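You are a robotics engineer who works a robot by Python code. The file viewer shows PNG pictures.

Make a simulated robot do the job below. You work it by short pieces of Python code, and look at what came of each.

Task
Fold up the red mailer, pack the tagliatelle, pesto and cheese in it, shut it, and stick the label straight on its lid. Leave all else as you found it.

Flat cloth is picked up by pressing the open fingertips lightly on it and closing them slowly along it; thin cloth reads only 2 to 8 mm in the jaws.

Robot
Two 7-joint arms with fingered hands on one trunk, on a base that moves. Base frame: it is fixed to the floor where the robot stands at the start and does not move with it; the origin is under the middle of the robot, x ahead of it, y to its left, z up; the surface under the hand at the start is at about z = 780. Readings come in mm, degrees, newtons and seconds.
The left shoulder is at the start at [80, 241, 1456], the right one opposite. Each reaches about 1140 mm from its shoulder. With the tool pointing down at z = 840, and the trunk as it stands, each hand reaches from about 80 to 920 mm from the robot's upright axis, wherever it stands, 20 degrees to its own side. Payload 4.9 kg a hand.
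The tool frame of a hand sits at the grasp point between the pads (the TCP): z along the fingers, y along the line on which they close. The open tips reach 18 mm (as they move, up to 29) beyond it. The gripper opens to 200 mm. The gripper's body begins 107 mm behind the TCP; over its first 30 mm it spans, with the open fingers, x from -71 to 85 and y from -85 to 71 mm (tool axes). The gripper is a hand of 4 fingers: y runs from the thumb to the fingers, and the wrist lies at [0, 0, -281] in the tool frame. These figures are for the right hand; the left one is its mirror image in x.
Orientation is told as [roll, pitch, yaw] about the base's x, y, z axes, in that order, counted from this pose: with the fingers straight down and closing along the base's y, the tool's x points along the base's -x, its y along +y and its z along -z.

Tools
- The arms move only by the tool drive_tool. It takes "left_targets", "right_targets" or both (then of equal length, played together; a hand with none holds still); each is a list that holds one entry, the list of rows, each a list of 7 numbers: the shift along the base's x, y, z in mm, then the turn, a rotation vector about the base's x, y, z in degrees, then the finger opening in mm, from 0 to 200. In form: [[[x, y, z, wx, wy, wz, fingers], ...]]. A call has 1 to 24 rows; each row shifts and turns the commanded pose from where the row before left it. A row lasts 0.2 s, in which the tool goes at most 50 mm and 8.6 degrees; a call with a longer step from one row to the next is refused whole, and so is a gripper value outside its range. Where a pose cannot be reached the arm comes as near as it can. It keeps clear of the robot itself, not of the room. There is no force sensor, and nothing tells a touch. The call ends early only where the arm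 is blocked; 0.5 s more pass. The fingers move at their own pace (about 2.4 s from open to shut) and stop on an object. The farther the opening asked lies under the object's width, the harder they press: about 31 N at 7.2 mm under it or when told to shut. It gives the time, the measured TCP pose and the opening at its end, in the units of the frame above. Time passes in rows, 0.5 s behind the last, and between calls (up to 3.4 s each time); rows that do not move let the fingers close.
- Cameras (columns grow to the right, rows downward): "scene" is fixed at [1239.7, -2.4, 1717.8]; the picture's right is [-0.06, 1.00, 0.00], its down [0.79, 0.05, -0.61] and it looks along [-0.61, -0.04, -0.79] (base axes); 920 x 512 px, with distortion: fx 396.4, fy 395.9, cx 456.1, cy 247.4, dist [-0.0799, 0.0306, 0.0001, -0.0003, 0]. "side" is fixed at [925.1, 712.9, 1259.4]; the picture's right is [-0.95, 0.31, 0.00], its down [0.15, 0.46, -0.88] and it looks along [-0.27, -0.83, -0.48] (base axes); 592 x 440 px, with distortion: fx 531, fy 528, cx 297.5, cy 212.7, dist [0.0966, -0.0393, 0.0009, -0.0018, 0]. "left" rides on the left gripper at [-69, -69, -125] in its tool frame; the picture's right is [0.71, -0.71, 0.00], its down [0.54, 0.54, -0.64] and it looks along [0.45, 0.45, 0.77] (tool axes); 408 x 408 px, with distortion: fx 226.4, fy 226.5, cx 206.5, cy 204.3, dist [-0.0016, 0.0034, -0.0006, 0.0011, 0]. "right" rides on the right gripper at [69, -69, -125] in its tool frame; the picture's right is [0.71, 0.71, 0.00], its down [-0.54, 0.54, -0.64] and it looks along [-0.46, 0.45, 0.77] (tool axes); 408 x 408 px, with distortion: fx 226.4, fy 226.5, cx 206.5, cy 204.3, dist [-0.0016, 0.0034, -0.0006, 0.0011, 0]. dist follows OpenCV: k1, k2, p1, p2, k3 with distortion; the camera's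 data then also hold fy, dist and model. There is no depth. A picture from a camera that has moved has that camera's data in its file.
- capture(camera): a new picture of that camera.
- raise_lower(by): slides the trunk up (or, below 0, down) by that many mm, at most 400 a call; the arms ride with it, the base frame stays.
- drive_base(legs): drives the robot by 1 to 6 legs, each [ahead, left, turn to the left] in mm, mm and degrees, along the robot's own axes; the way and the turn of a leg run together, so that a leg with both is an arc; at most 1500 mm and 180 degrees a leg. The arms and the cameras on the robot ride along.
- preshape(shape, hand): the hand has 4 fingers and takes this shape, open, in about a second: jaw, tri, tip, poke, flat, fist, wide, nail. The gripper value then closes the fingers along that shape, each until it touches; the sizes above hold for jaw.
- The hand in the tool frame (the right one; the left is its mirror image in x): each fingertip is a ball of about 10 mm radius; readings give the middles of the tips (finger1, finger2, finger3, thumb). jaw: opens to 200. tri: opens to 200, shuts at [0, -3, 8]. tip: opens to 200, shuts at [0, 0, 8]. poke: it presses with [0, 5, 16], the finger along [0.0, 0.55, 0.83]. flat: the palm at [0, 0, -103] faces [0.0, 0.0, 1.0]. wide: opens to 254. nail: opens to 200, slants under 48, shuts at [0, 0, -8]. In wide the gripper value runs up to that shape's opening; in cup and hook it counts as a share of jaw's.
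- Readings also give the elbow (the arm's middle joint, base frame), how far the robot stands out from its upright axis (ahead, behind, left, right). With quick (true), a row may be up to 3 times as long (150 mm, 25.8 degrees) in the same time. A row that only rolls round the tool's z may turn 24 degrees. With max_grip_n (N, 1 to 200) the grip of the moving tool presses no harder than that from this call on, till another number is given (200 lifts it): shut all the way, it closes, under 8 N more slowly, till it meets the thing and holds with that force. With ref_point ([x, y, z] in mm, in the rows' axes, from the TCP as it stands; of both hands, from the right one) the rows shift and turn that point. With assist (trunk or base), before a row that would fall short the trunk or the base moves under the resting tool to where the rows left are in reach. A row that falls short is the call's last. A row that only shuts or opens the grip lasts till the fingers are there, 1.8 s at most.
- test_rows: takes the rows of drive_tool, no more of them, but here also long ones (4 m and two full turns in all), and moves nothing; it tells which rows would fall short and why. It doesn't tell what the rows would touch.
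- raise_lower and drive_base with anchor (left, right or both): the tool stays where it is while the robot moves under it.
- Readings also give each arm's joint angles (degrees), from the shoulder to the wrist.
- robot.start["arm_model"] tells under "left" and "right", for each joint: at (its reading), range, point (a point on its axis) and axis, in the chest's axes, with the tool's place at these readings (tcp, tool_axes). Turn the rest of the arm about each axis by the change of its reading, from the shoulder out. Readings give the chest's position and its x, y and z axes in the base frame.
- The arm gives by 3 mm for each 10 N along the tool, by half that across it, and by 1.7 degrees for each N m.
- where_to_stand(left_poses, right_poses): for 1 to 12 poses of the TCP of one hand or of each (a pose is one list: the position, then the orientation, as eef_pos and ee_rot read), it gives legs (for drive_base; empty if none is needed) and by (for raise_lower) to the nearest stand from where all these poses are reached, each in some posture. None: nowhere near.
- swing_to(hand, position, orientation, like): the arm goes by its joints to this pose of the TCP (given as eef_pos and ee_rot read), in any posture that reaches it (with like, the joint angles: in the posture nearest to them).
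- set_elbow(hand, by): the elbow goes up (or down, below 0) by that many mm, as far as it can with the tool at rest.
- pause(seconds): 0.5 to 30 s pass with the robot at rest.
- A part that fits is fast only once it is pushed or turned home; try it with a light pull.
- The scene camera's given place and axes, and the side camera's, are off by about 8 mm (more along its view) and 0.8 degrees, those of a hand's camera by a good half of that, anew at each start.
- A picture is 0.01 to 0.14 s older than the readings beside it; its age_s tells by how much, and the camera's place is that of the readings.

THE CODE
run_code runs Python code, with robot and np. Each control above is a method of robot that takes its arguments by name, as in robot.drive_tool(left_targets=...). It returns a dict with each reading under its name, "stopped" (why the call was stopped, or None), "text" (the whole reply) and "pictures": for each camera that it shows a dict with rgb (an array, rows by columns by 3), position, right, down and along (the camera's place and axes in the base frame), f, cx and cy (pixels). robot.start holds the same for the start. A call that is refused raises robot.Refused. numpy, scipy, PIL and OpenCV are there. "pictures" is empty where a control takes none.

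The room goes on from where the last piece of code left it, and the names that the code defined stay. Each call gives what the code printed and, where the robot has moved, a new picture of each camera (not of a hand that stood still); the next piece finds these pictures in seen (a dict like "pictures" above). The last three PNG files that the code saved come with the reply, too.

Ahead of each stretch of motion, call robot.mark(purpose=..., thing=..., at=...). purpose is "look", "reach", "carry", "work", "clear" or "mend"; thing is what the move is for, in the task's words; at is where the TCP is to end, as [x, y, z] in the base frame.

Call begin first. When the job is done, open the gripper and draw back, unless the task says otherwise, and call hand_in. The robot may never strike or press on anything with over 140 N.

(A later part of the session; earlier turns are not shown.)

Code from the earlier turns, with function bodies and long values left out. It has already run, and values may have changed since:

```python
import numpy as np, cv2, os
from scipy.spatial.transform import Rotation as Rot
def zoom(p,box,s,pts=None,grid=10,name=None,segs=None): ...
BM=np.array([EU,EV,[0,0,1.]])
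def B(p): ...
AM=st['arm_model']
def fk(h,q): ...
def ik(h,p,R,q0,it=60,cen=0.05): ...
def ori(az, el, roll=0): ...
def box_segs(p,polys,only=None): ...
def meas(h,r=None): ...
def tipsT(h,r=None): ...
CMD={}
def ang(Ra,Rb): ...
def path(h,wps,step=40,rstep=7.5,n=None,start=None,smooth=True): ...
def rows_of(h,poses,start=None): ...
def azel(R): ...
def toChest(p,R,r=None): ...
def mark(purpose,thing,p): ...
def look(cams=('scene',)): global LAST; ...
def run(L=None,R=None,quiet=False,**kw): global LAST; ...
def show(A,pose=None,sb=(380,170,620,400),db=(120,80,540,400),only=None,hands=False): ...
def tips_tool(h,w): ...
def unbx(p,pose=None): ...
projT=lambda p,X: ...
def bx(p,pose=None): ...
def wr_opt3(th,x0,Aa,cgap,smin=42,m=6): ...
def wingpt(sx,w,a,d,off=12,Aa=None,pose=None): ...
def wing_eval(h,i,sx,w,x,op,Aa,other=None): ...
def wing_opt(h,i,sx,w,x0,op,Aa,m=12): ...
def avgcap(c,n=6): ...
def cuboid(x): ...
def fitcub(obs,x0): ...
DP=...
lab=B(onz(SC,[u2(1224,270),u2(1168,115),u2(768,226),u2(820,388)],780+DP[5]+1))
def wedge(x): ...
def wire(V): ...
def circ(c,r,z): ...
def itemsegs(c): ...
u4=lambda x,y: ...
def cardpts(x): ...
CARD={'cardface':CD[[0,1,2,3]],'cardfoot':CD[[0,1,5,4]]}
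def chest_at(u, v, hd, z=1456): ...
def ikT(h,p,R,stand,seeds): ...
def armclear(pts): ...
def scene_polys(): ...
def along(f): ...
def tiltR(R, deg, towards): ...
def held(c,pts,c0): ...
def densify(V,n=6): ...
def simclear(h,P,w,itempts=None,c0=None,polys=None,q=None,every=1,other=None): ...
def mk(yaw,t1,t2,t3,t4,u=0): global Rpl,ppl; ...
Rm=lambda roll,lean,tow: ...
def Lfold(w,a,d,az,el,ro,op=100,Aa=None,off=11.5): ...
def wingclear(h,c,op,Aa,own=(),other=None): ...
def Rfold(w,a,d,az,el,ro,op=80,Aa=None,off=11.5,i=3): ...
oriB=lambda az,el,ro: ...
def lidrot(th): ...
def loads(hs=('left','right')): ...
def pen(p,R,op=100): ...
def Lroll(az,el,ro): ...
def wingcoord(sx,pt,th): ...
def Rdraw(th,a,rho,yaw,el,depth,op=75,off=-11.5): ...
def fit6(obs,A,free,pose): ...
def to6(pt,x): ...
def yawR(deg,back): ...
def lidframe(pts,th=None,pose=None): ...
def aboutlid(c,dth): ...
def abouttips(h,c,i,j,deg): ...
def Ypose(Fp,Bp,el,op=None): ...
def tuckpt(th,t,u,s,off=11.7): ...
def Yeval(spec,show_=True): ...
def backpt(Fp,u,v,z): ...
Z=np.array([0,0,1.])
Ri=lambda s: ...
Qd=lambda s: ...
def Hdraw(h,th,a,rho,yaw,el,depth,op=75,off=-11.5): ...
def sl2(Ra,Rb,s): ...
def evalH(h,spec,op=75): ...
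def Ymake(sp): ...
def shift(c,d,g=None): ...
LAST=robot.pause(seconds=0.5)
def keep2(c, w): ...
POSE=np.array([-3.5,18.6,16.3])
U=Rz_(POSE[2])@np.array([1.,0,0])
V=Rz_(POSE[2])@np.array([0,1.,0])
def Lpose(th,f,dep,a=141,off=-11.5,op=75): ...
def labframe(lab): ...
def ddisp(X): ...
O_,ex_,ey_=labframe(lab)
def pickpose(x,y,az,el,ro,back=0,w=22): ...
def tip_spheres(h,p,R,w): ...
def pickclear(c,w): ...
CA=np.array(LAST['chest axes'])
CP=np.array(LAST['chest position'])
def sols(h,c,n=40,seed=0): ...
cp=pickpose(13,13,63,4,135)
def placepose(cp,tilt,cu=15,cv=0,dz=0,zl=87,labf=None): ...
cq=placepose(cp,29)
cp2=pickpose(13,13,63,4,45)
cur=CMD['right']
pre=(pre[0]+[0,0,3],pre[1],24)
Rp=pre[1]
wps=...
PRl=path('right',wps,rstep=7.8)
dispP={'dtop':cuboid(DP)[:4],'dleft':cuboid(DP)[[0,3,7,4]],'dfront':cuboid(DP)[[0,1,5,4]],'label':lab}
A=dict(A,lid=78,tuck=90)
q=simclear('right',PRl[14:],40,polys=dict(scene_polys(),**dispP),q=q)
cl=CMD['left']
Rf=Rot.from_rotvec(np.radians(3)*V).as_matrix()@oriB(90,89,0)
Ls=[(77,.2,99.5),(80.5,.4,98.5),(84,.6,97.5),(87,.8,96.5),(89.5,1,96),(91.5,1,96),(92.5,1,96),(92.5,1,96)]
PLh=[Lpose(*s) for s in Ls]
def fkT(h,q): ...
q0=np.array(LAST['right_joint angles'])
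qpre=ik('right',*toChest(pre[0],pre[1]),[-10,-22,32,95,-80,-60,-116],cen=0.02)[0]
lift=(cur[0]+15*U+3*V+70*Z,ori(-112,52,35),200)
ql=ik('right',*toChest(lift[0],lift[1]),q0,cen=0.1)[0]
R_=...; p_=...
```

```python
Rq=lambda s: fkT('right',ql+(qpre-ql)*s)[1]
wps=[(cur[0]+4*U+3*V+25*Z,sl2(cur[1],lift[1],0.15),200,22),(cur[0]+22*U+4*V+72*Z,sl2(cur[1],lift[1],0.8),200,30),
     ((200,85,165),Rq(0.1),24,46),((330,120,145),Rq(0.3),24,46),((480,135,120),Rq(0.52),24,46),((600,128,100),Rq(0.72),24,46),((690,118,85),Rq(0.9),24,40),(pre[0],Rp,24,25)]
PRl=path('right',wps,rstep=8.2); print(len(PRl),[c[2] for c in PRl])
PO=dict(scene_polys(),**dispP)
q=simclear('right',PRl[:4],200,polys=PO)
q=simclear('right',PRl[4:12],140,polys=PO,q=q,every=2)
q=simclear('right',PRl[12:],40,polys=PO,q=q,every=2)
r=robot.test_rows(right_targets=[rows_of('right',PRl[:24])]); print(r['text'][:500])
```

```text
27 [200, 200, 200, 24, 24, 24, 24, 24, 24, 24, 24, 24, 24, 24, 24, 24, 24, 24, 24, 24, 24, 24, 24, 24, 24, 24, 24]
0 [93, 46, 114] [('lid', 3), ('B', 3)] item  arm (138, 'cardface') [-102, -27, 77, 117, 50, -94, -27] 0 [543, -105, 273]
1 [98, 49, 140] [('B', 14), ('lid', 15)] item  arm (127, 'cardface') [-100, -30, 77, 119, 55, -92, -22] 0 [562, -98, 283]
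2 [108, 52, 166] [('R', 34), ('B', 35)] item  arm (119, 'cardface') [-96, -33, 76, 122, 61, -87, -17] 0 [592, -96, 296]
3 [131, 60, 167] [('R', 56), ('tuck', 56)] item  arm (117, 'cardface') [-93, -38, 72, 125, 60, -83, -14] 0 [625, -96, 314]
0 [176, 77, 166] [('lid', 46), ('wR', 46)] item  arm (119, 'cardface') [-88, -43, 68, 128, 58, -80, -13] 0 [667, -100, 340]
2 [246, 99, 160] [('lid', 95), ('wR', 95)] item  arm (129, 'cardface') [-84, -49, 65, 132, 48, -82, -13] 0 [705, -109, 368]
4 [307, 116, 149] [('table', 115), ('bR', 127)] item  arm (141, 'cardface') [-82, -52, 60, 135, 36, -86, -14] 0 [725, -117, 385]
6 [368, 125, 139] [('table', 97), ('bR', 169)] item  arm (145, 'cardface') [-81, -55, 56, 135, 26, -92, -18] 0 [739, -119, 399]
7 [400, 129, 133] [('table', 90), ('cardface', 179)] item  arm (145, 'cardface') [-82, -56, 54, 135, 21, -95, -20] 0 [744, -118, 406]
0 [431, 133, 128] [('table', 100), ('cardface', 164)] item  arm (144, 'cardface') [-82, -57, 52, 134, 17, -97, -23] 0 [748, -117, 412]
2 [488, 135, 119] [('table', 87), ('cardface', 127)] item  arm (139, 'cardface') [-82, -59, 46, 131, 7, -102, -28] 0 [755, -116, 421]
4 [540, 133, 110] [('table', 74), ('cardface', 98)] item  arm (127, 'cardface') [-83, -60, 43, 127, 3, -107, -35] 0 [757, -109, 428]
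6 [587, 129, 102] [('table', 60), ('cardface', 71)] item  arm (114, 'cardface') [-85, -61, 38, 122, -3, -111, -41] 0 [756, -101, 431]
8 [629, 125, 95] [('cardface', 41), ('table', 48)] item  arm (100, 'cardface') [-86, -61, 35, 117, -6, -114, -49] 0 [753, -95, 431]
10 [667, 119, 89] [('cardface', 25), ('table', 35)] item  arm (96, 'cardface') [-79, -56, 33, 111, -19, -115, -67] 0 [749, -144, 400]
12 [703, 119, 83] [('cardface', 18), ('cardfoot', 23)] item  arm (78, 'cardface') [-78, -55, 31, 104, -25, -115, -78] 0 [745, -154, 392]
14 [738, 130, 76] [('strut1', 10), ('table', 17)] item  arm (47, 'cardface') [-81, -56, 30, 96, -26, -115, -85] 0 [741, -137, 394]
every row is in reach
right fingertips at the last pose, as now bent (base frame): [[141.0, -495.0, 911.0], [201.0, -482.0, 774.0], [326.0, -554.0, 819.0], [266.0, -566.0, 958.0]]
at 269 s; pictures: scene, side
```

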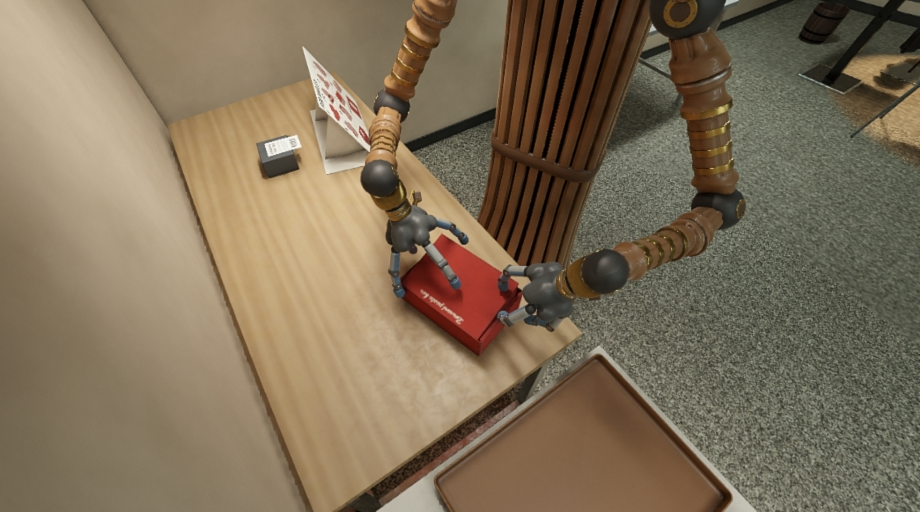

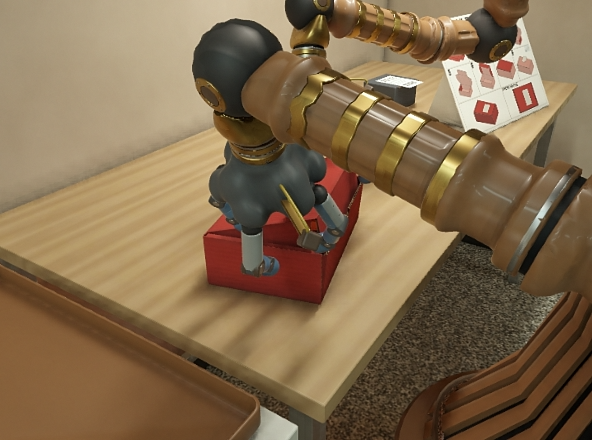

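```python
top=PLh[-1]
PLa=PLh+[shift(top,(0,0,8)),shift(top,(0,0,18)),shift(top,(0,0,26))]
mark('work','red mailer: lid',top[0])
run(PLa,PRl[:11],quiet=True)
print('left tips',unbx(tipsT('left')).round(1).tolist(),LAST['right_joint angles'],B(LAST['right_elbow']).round())
C=look(['scene','side','left'])
show(dict(A,lid=92,tuck=90),POSE,sb=(380,180,560,370),db=(150,60,430,330),hands=True)
loads()
```

```text
left tips [[-144.7, -101.2, 117.4], [-98.8, -53.8, 115.9], [-145.0, -6.8, 117.4], [-191.6, -54.0, 119.4]] [-77.5, -49.2, 56.6, 136.1, 22.6, -95.7, -23.4] [ 721. -148.  368.]
left err [-1.1 -1.9 -4.8] rot [ 0.   0.2 -0.1] box tips [[-144.7, -101.2, 117.4], [-98.8, -53.8, 115.9], [-145.0, -6.8, 117.4], [-191.6, -54.0, 119.4]] defl [[0.0, 0.5, 0.1], [-0.0, -1.2, -0.1], [-0.6, -0.0, 0.3], [-0.4, 1.0, -0.0]]
right err [-3.5  0.4  1.5] rot [-0.  -0.3 -0. ] box tips [[378.1, -16.9, 127.4], [365.7, 7.8, 132.7], [391.2, 19.8, 139.8], [407.9, -6.8, 133.8]] defl [[-1.6, 0.5, -1.0], [0.1, -2.0, -1.0], [1.5, -0.5, -1.1], [0.5, -2.7, -0.5]]
at 272 s; pictures: scene, right, left, side, a.png, b.png, c.png
```

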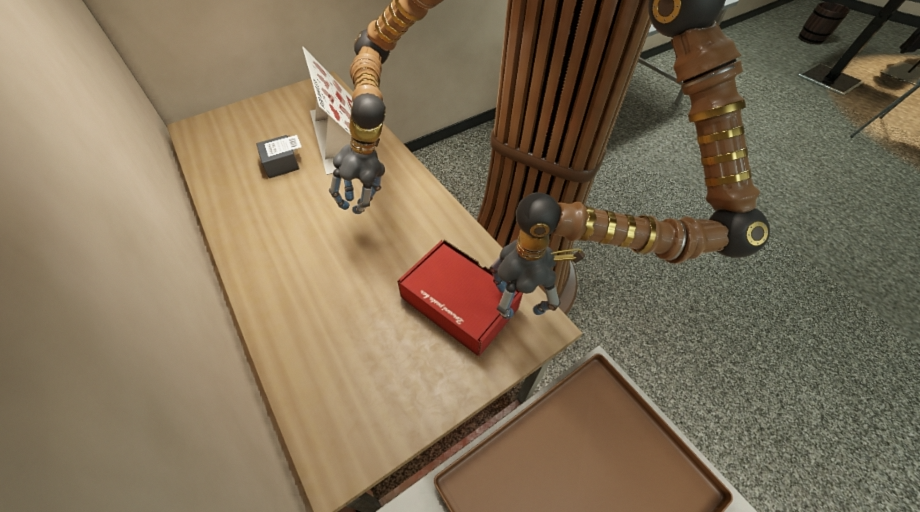

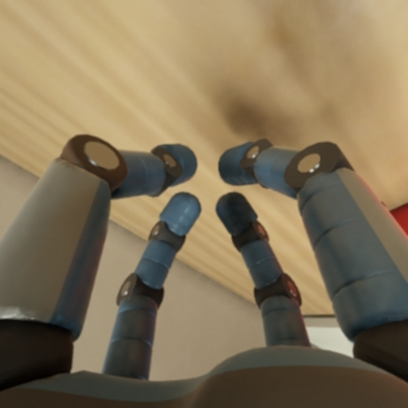

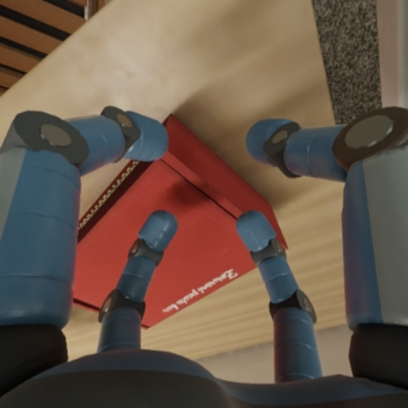

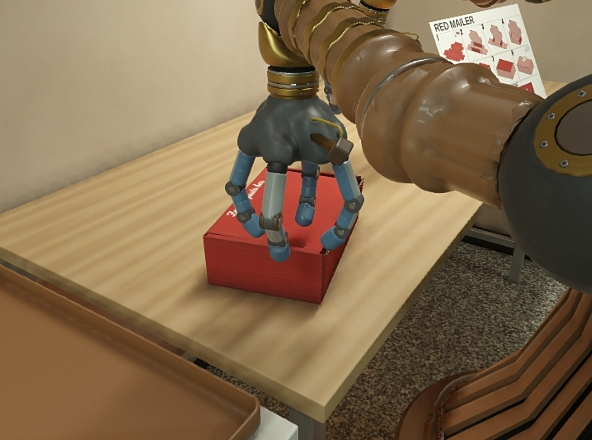

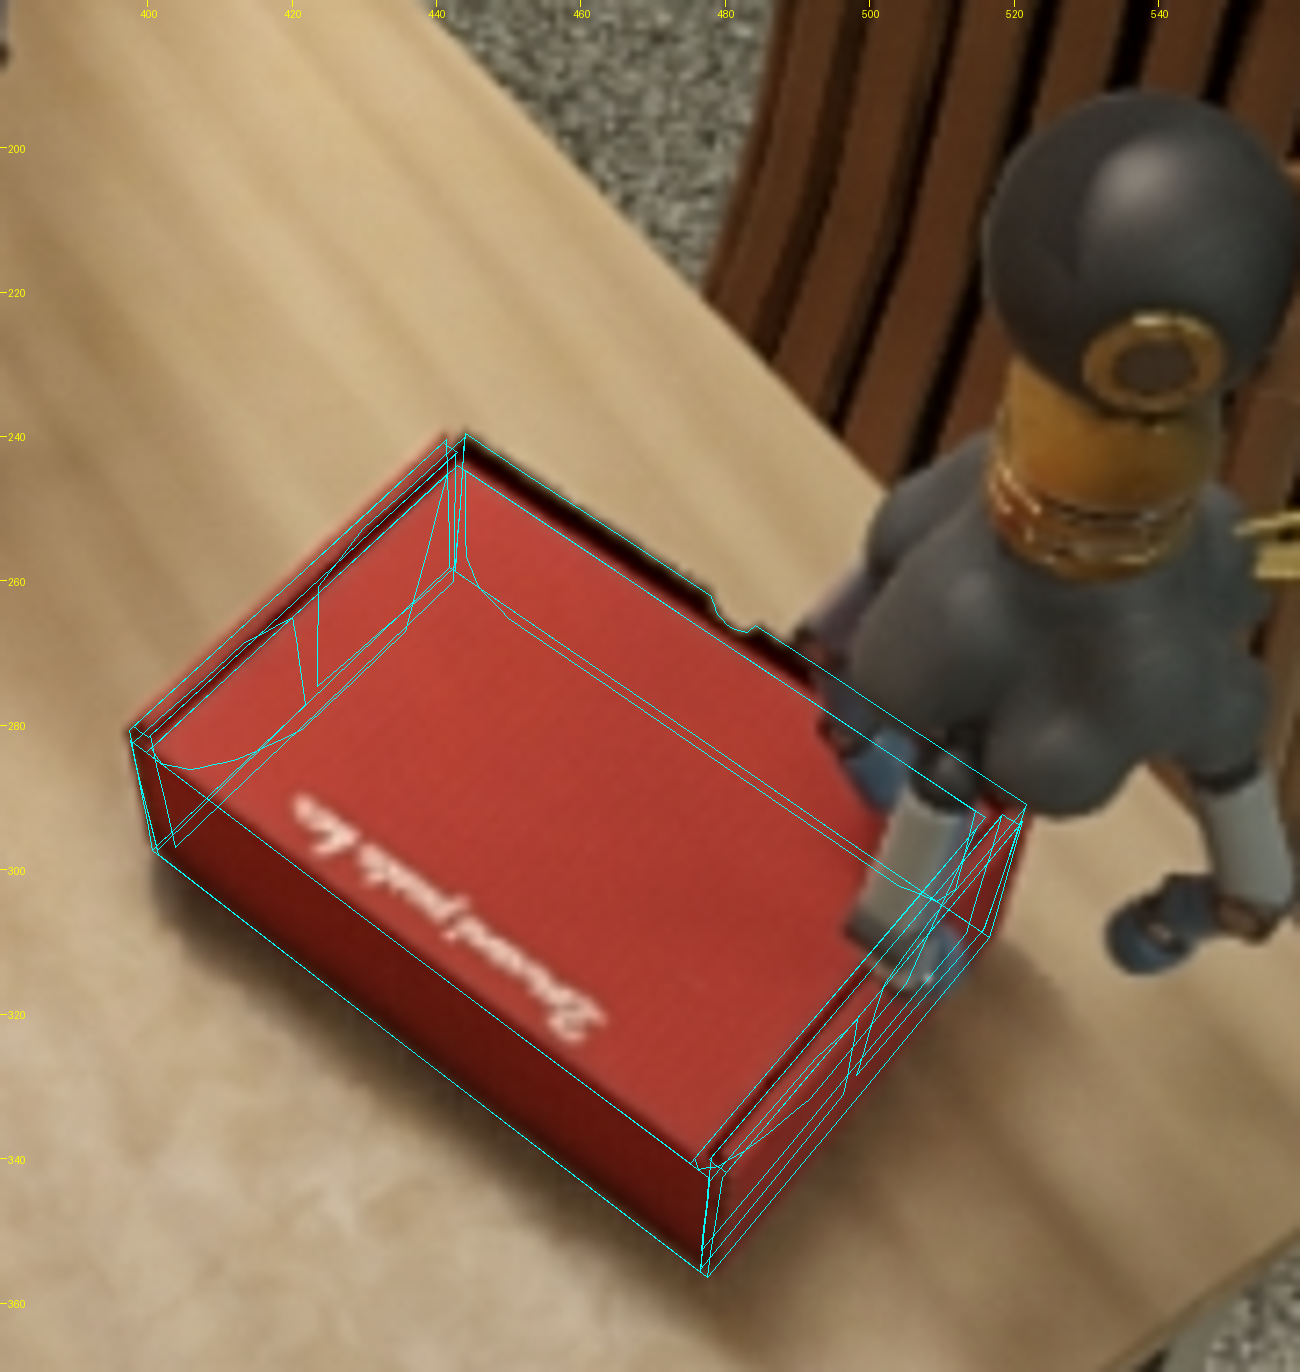

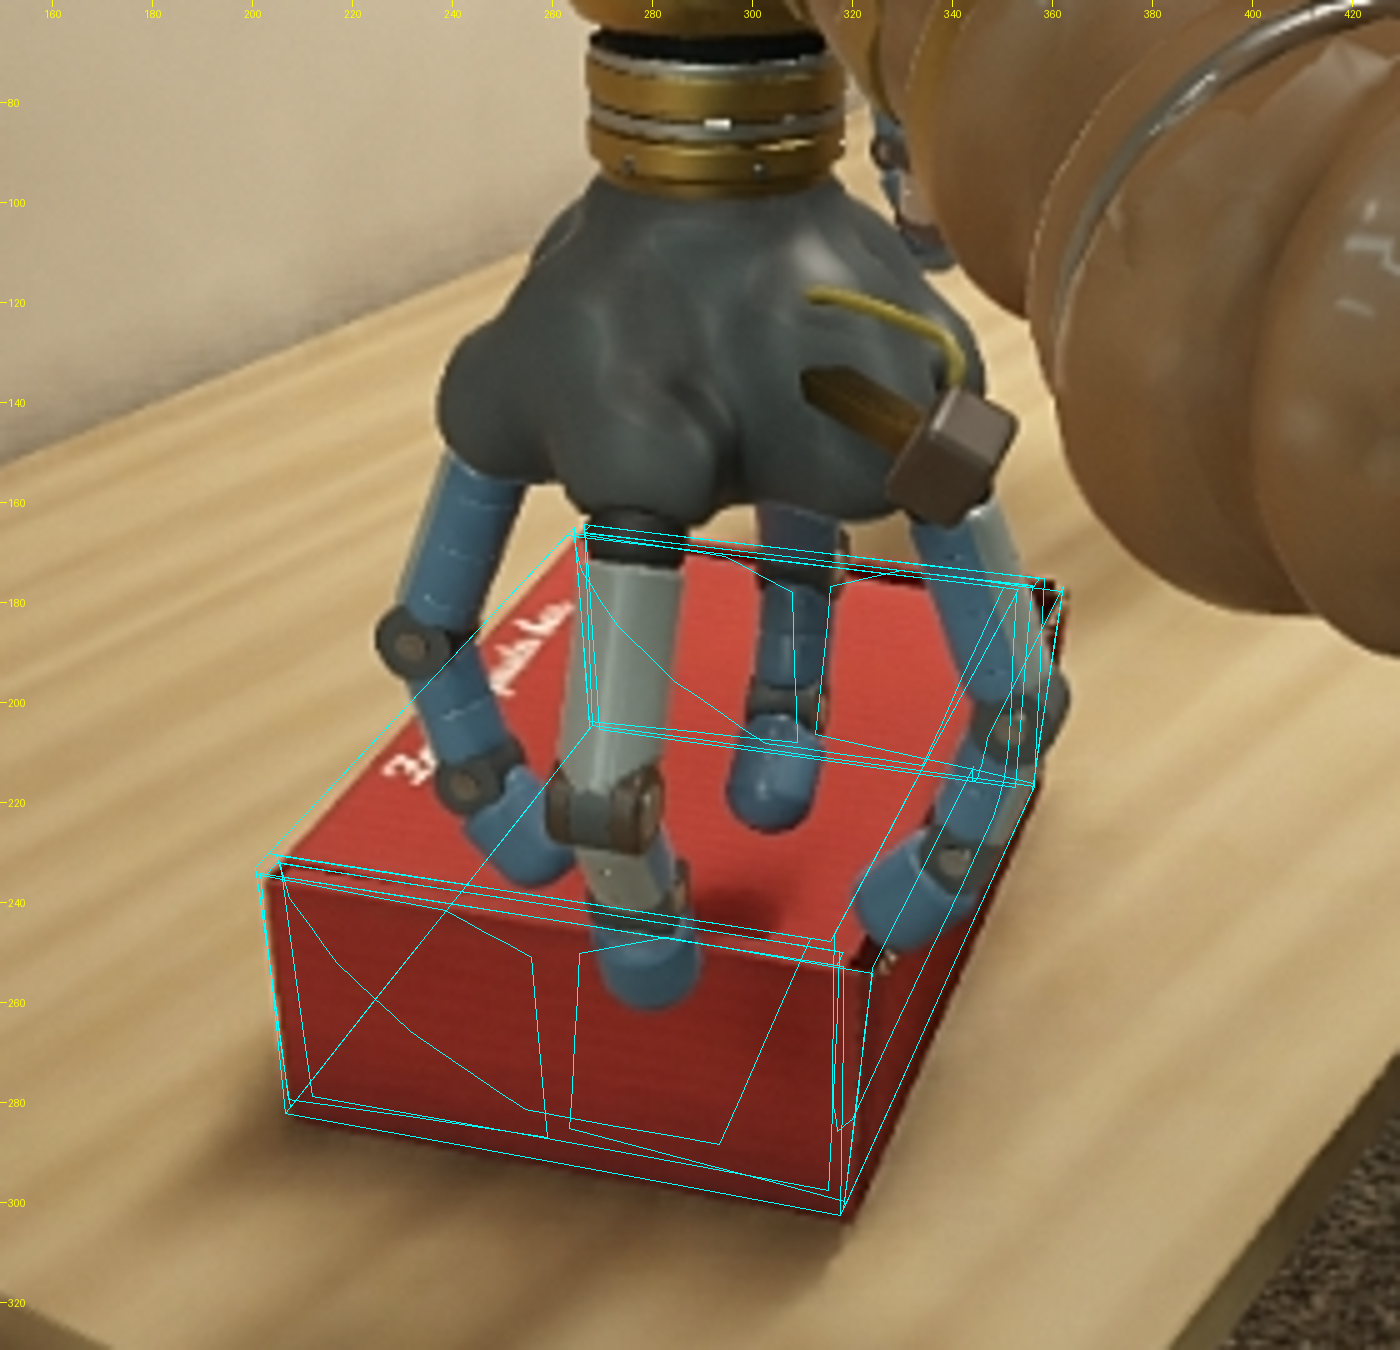

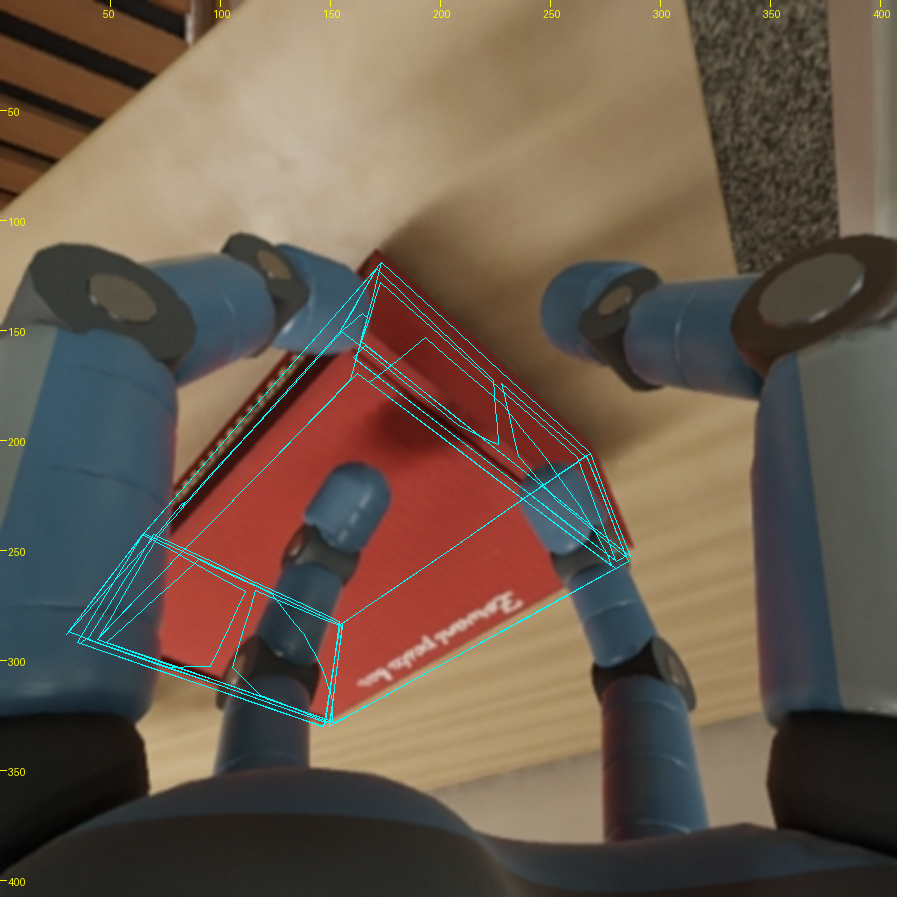

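```python
A=dict(A,lid=92,tuck=90)
PO=dict(scene_polys(),**dispP)
q=simclear('right',PRl[11:],24,polys=PO,every=3)
mark('reach','label',pre[0])
run(None,PRl[11:])
C=look(['scene','side','right'])
def segsT(c,polys): return box_segs(C[c],polys,None)
PV=dict(CARD,**dispP)
zoom(C['right'],(0,0,408,408),3.2,segs=segsT('right',PV),name='a.png',grid=20)
zoom(C['scene'],(240,90,400,220),8,segs=segsT('scene',PV),name='b.png',grid=10)
zoom(C['side'],(330,30,480,150),9,segs=segsT('side',PV),name='c.png',grid=10)
```

```text
0 [400, 129, 133] [('table', 108), ('cardface', 186)] item  arm (149, 'cardface') [-78, -51, 55, 135, 19, -97, -26] 0 [730, -147, 376]
3 [488, 135, 119] [('table', 91), ('cardface', 127)] item  arm (143, 'cardface') [-78, -56, 47, 131, 4, -103, -32] 0 [749, -141, 399]
6 [564, 131, 106] [('table', 73), ('cardface', 85)] item  arm (125, 'cardface') [-80, -58, 41, 125, -4, -109, -43] 0 [754, -130, 411]
9 [629, 125, 95] [('cardface', 48), ('table', 55)] item  arm (107, 'cardface') [-82, -58, 36, 117, -11, -114, -54] 0 [753, -125, 412]
12 [685, 118, 86] [('cardface', 21), ('table', 37)] item  arm (90, 'cardface') [-78, -55, 32, 107, -24, -115, -73] 0 [747, -155, 392]
15 [738, 130, 76] [('strut1', 16), ('table', 17)] item  arm (47, 'cardface') [-81, -55, 30, 96, -27, -115, -86] 0 [742, -138, 393]
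left pos [-127.1  -72.9  127.6] err [-0.8 -1.3 -2.8] roterr [ 0.   0.2 -0.1] azelroll [-103.6   87.8  177.4] w 75.2 q [64.0, 47.5, -108.9, 123.8, 43.5, -101.8, -36.6] elbow [-345. -419.  363.]
   tips [[-113.7, -118.5, 119.4], [-83.0, -60.1, 117.9], [-140.5, -28.0, 119.4], [-171.9, -86.3, 121.4]]
right pos [737.  131.2  78.7] err [-1.4  1.1  2.4] roterr [-0.   0.1 -0. ] azelroll [ 63.    4.1 135.1] w 23.3 q [-62.6, -47.1, 34.2, 96.4, -46.8, -104.7, -100.5] elbow [ 720. -239.  348.]
   tips [[750.9, 121.7, 93.6], [750.2, 120.7, 62.2], [736.2, 148.2, 63.6], [737.6, 149.0, 92.8]]
t 275.7 stopped None chest z 1457.3 {"right joints allow a turn about the tool's z of": [290.0, -80.0]}
at 276 s; pictures: scene, right, side, a.png, b.png, c.png
```

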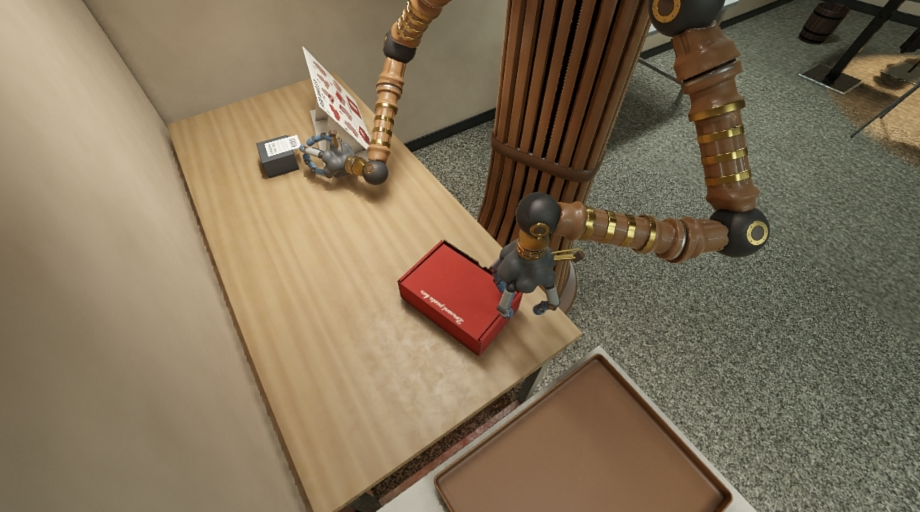

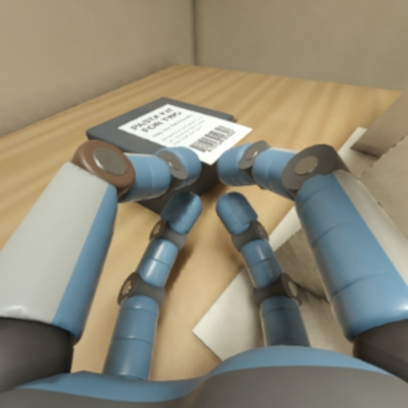

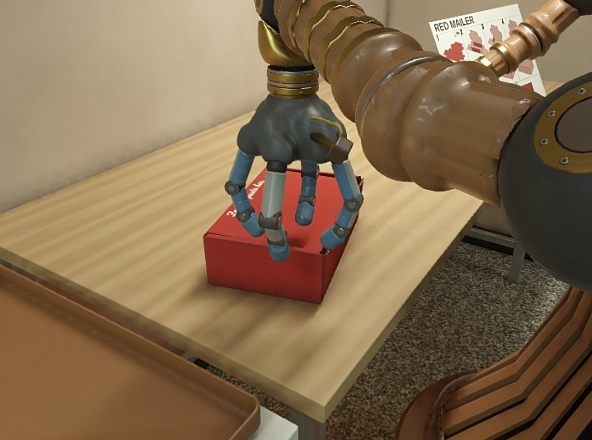

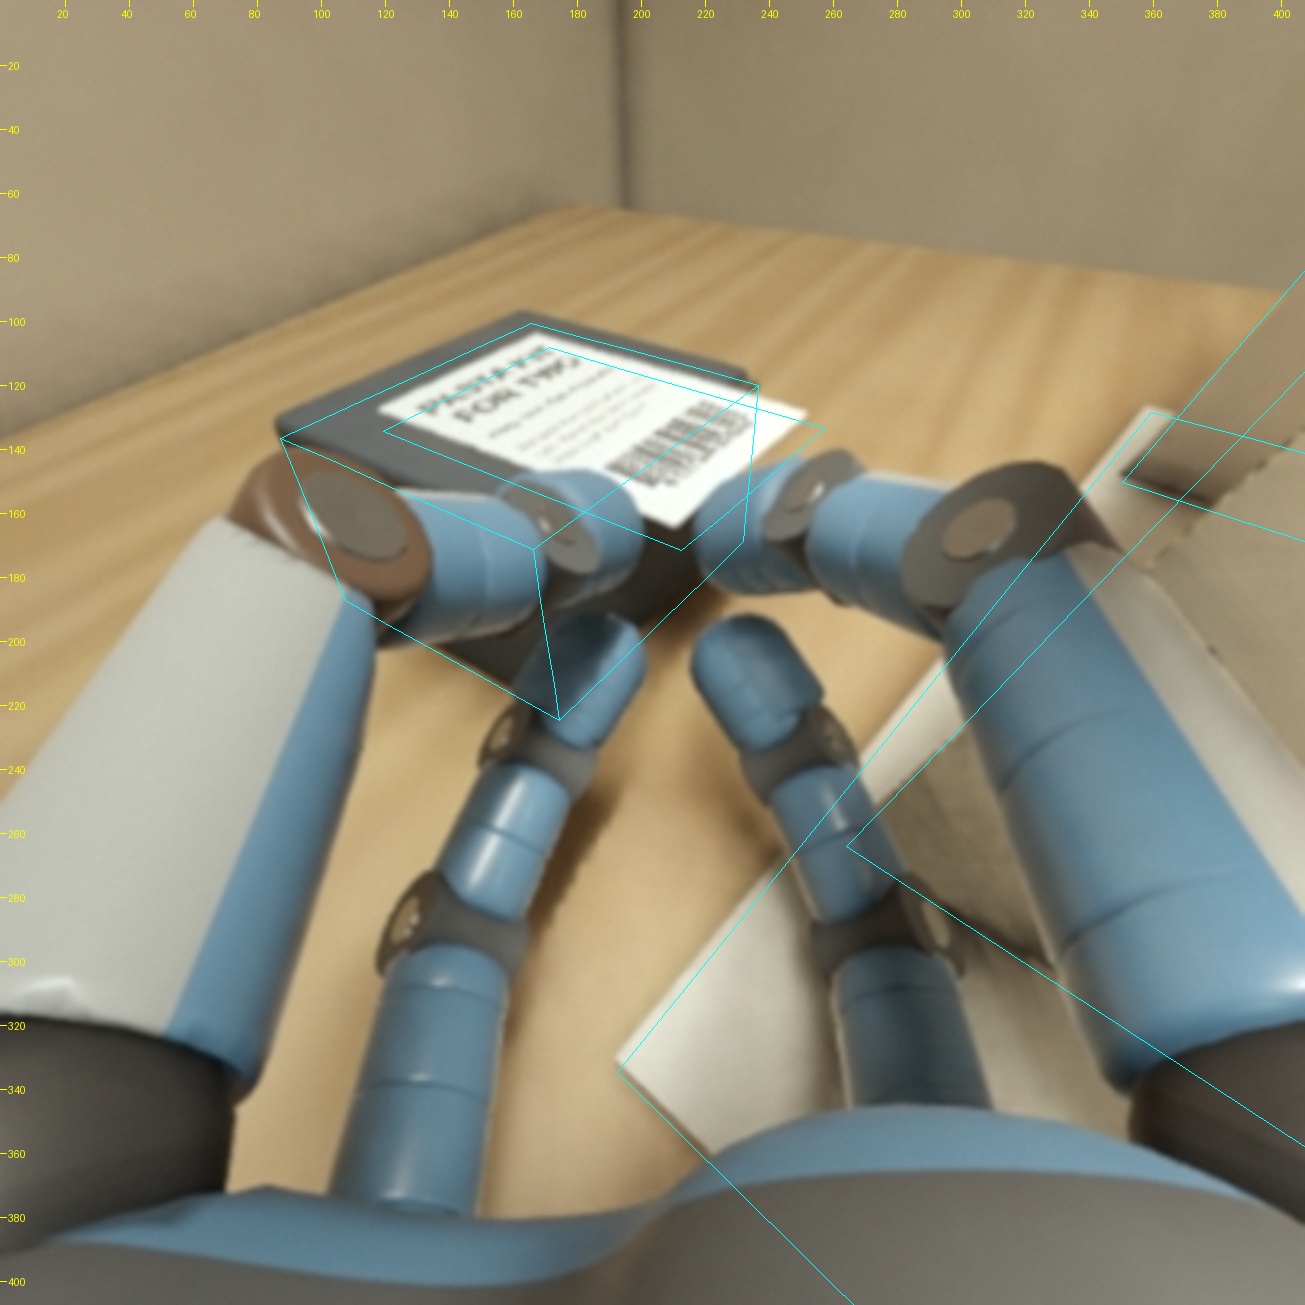

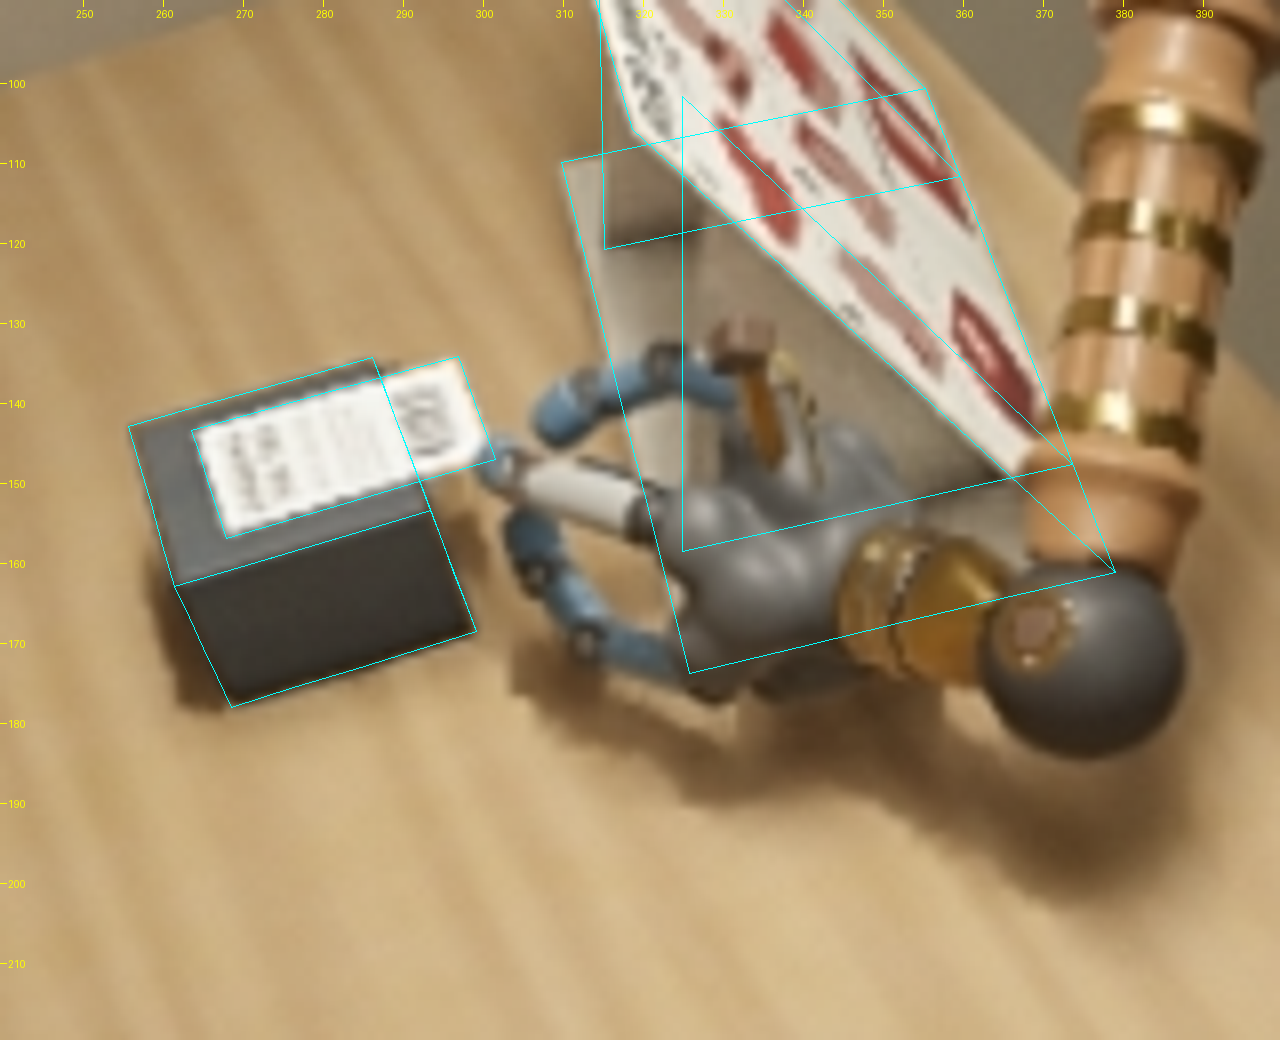

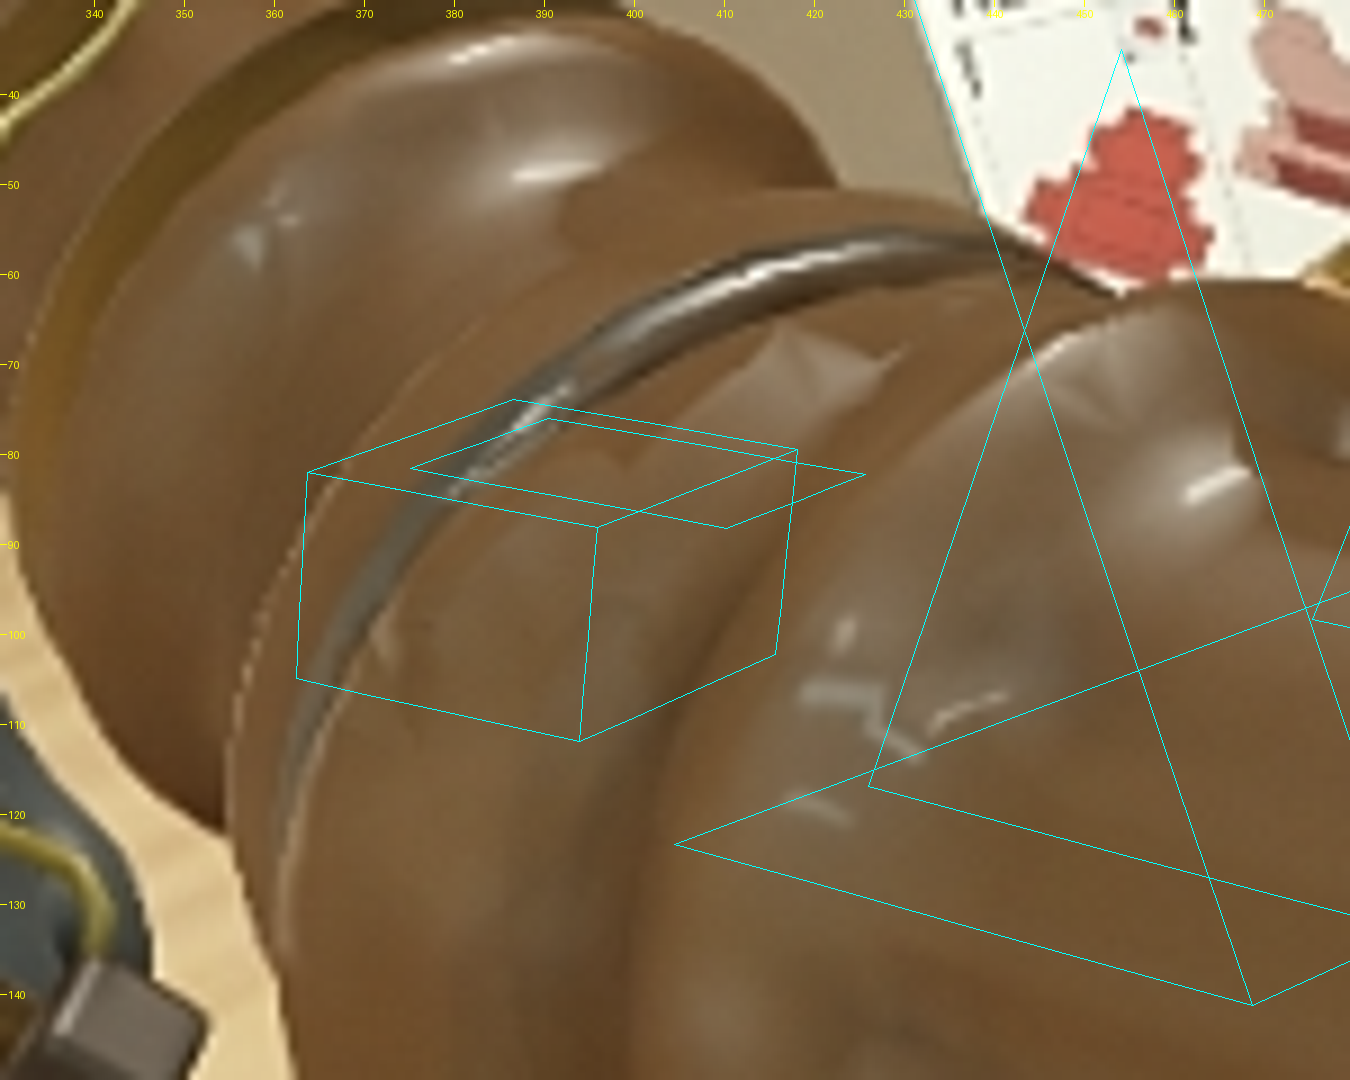

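```python
C['right']=avgcap('right',4); C['scene']=avgcap('scene',6)
tp=tipsT('right')
zoom(C['right'],(75,85,265,235),7.4,pts=[projT(C['right'],t) for t in tp],name='a.png',grid=10)
zoom(C['scene'],(250,125,335,185),16,pts=[projT(C['scene'],t) for t in tp],name='b.png',grid=5)
zoom(C['right'],(230,100,408,340),5.5,name='c.png',grid=10)
```

```text
at 276 s; pictures: a.png, b.png, c.png
```

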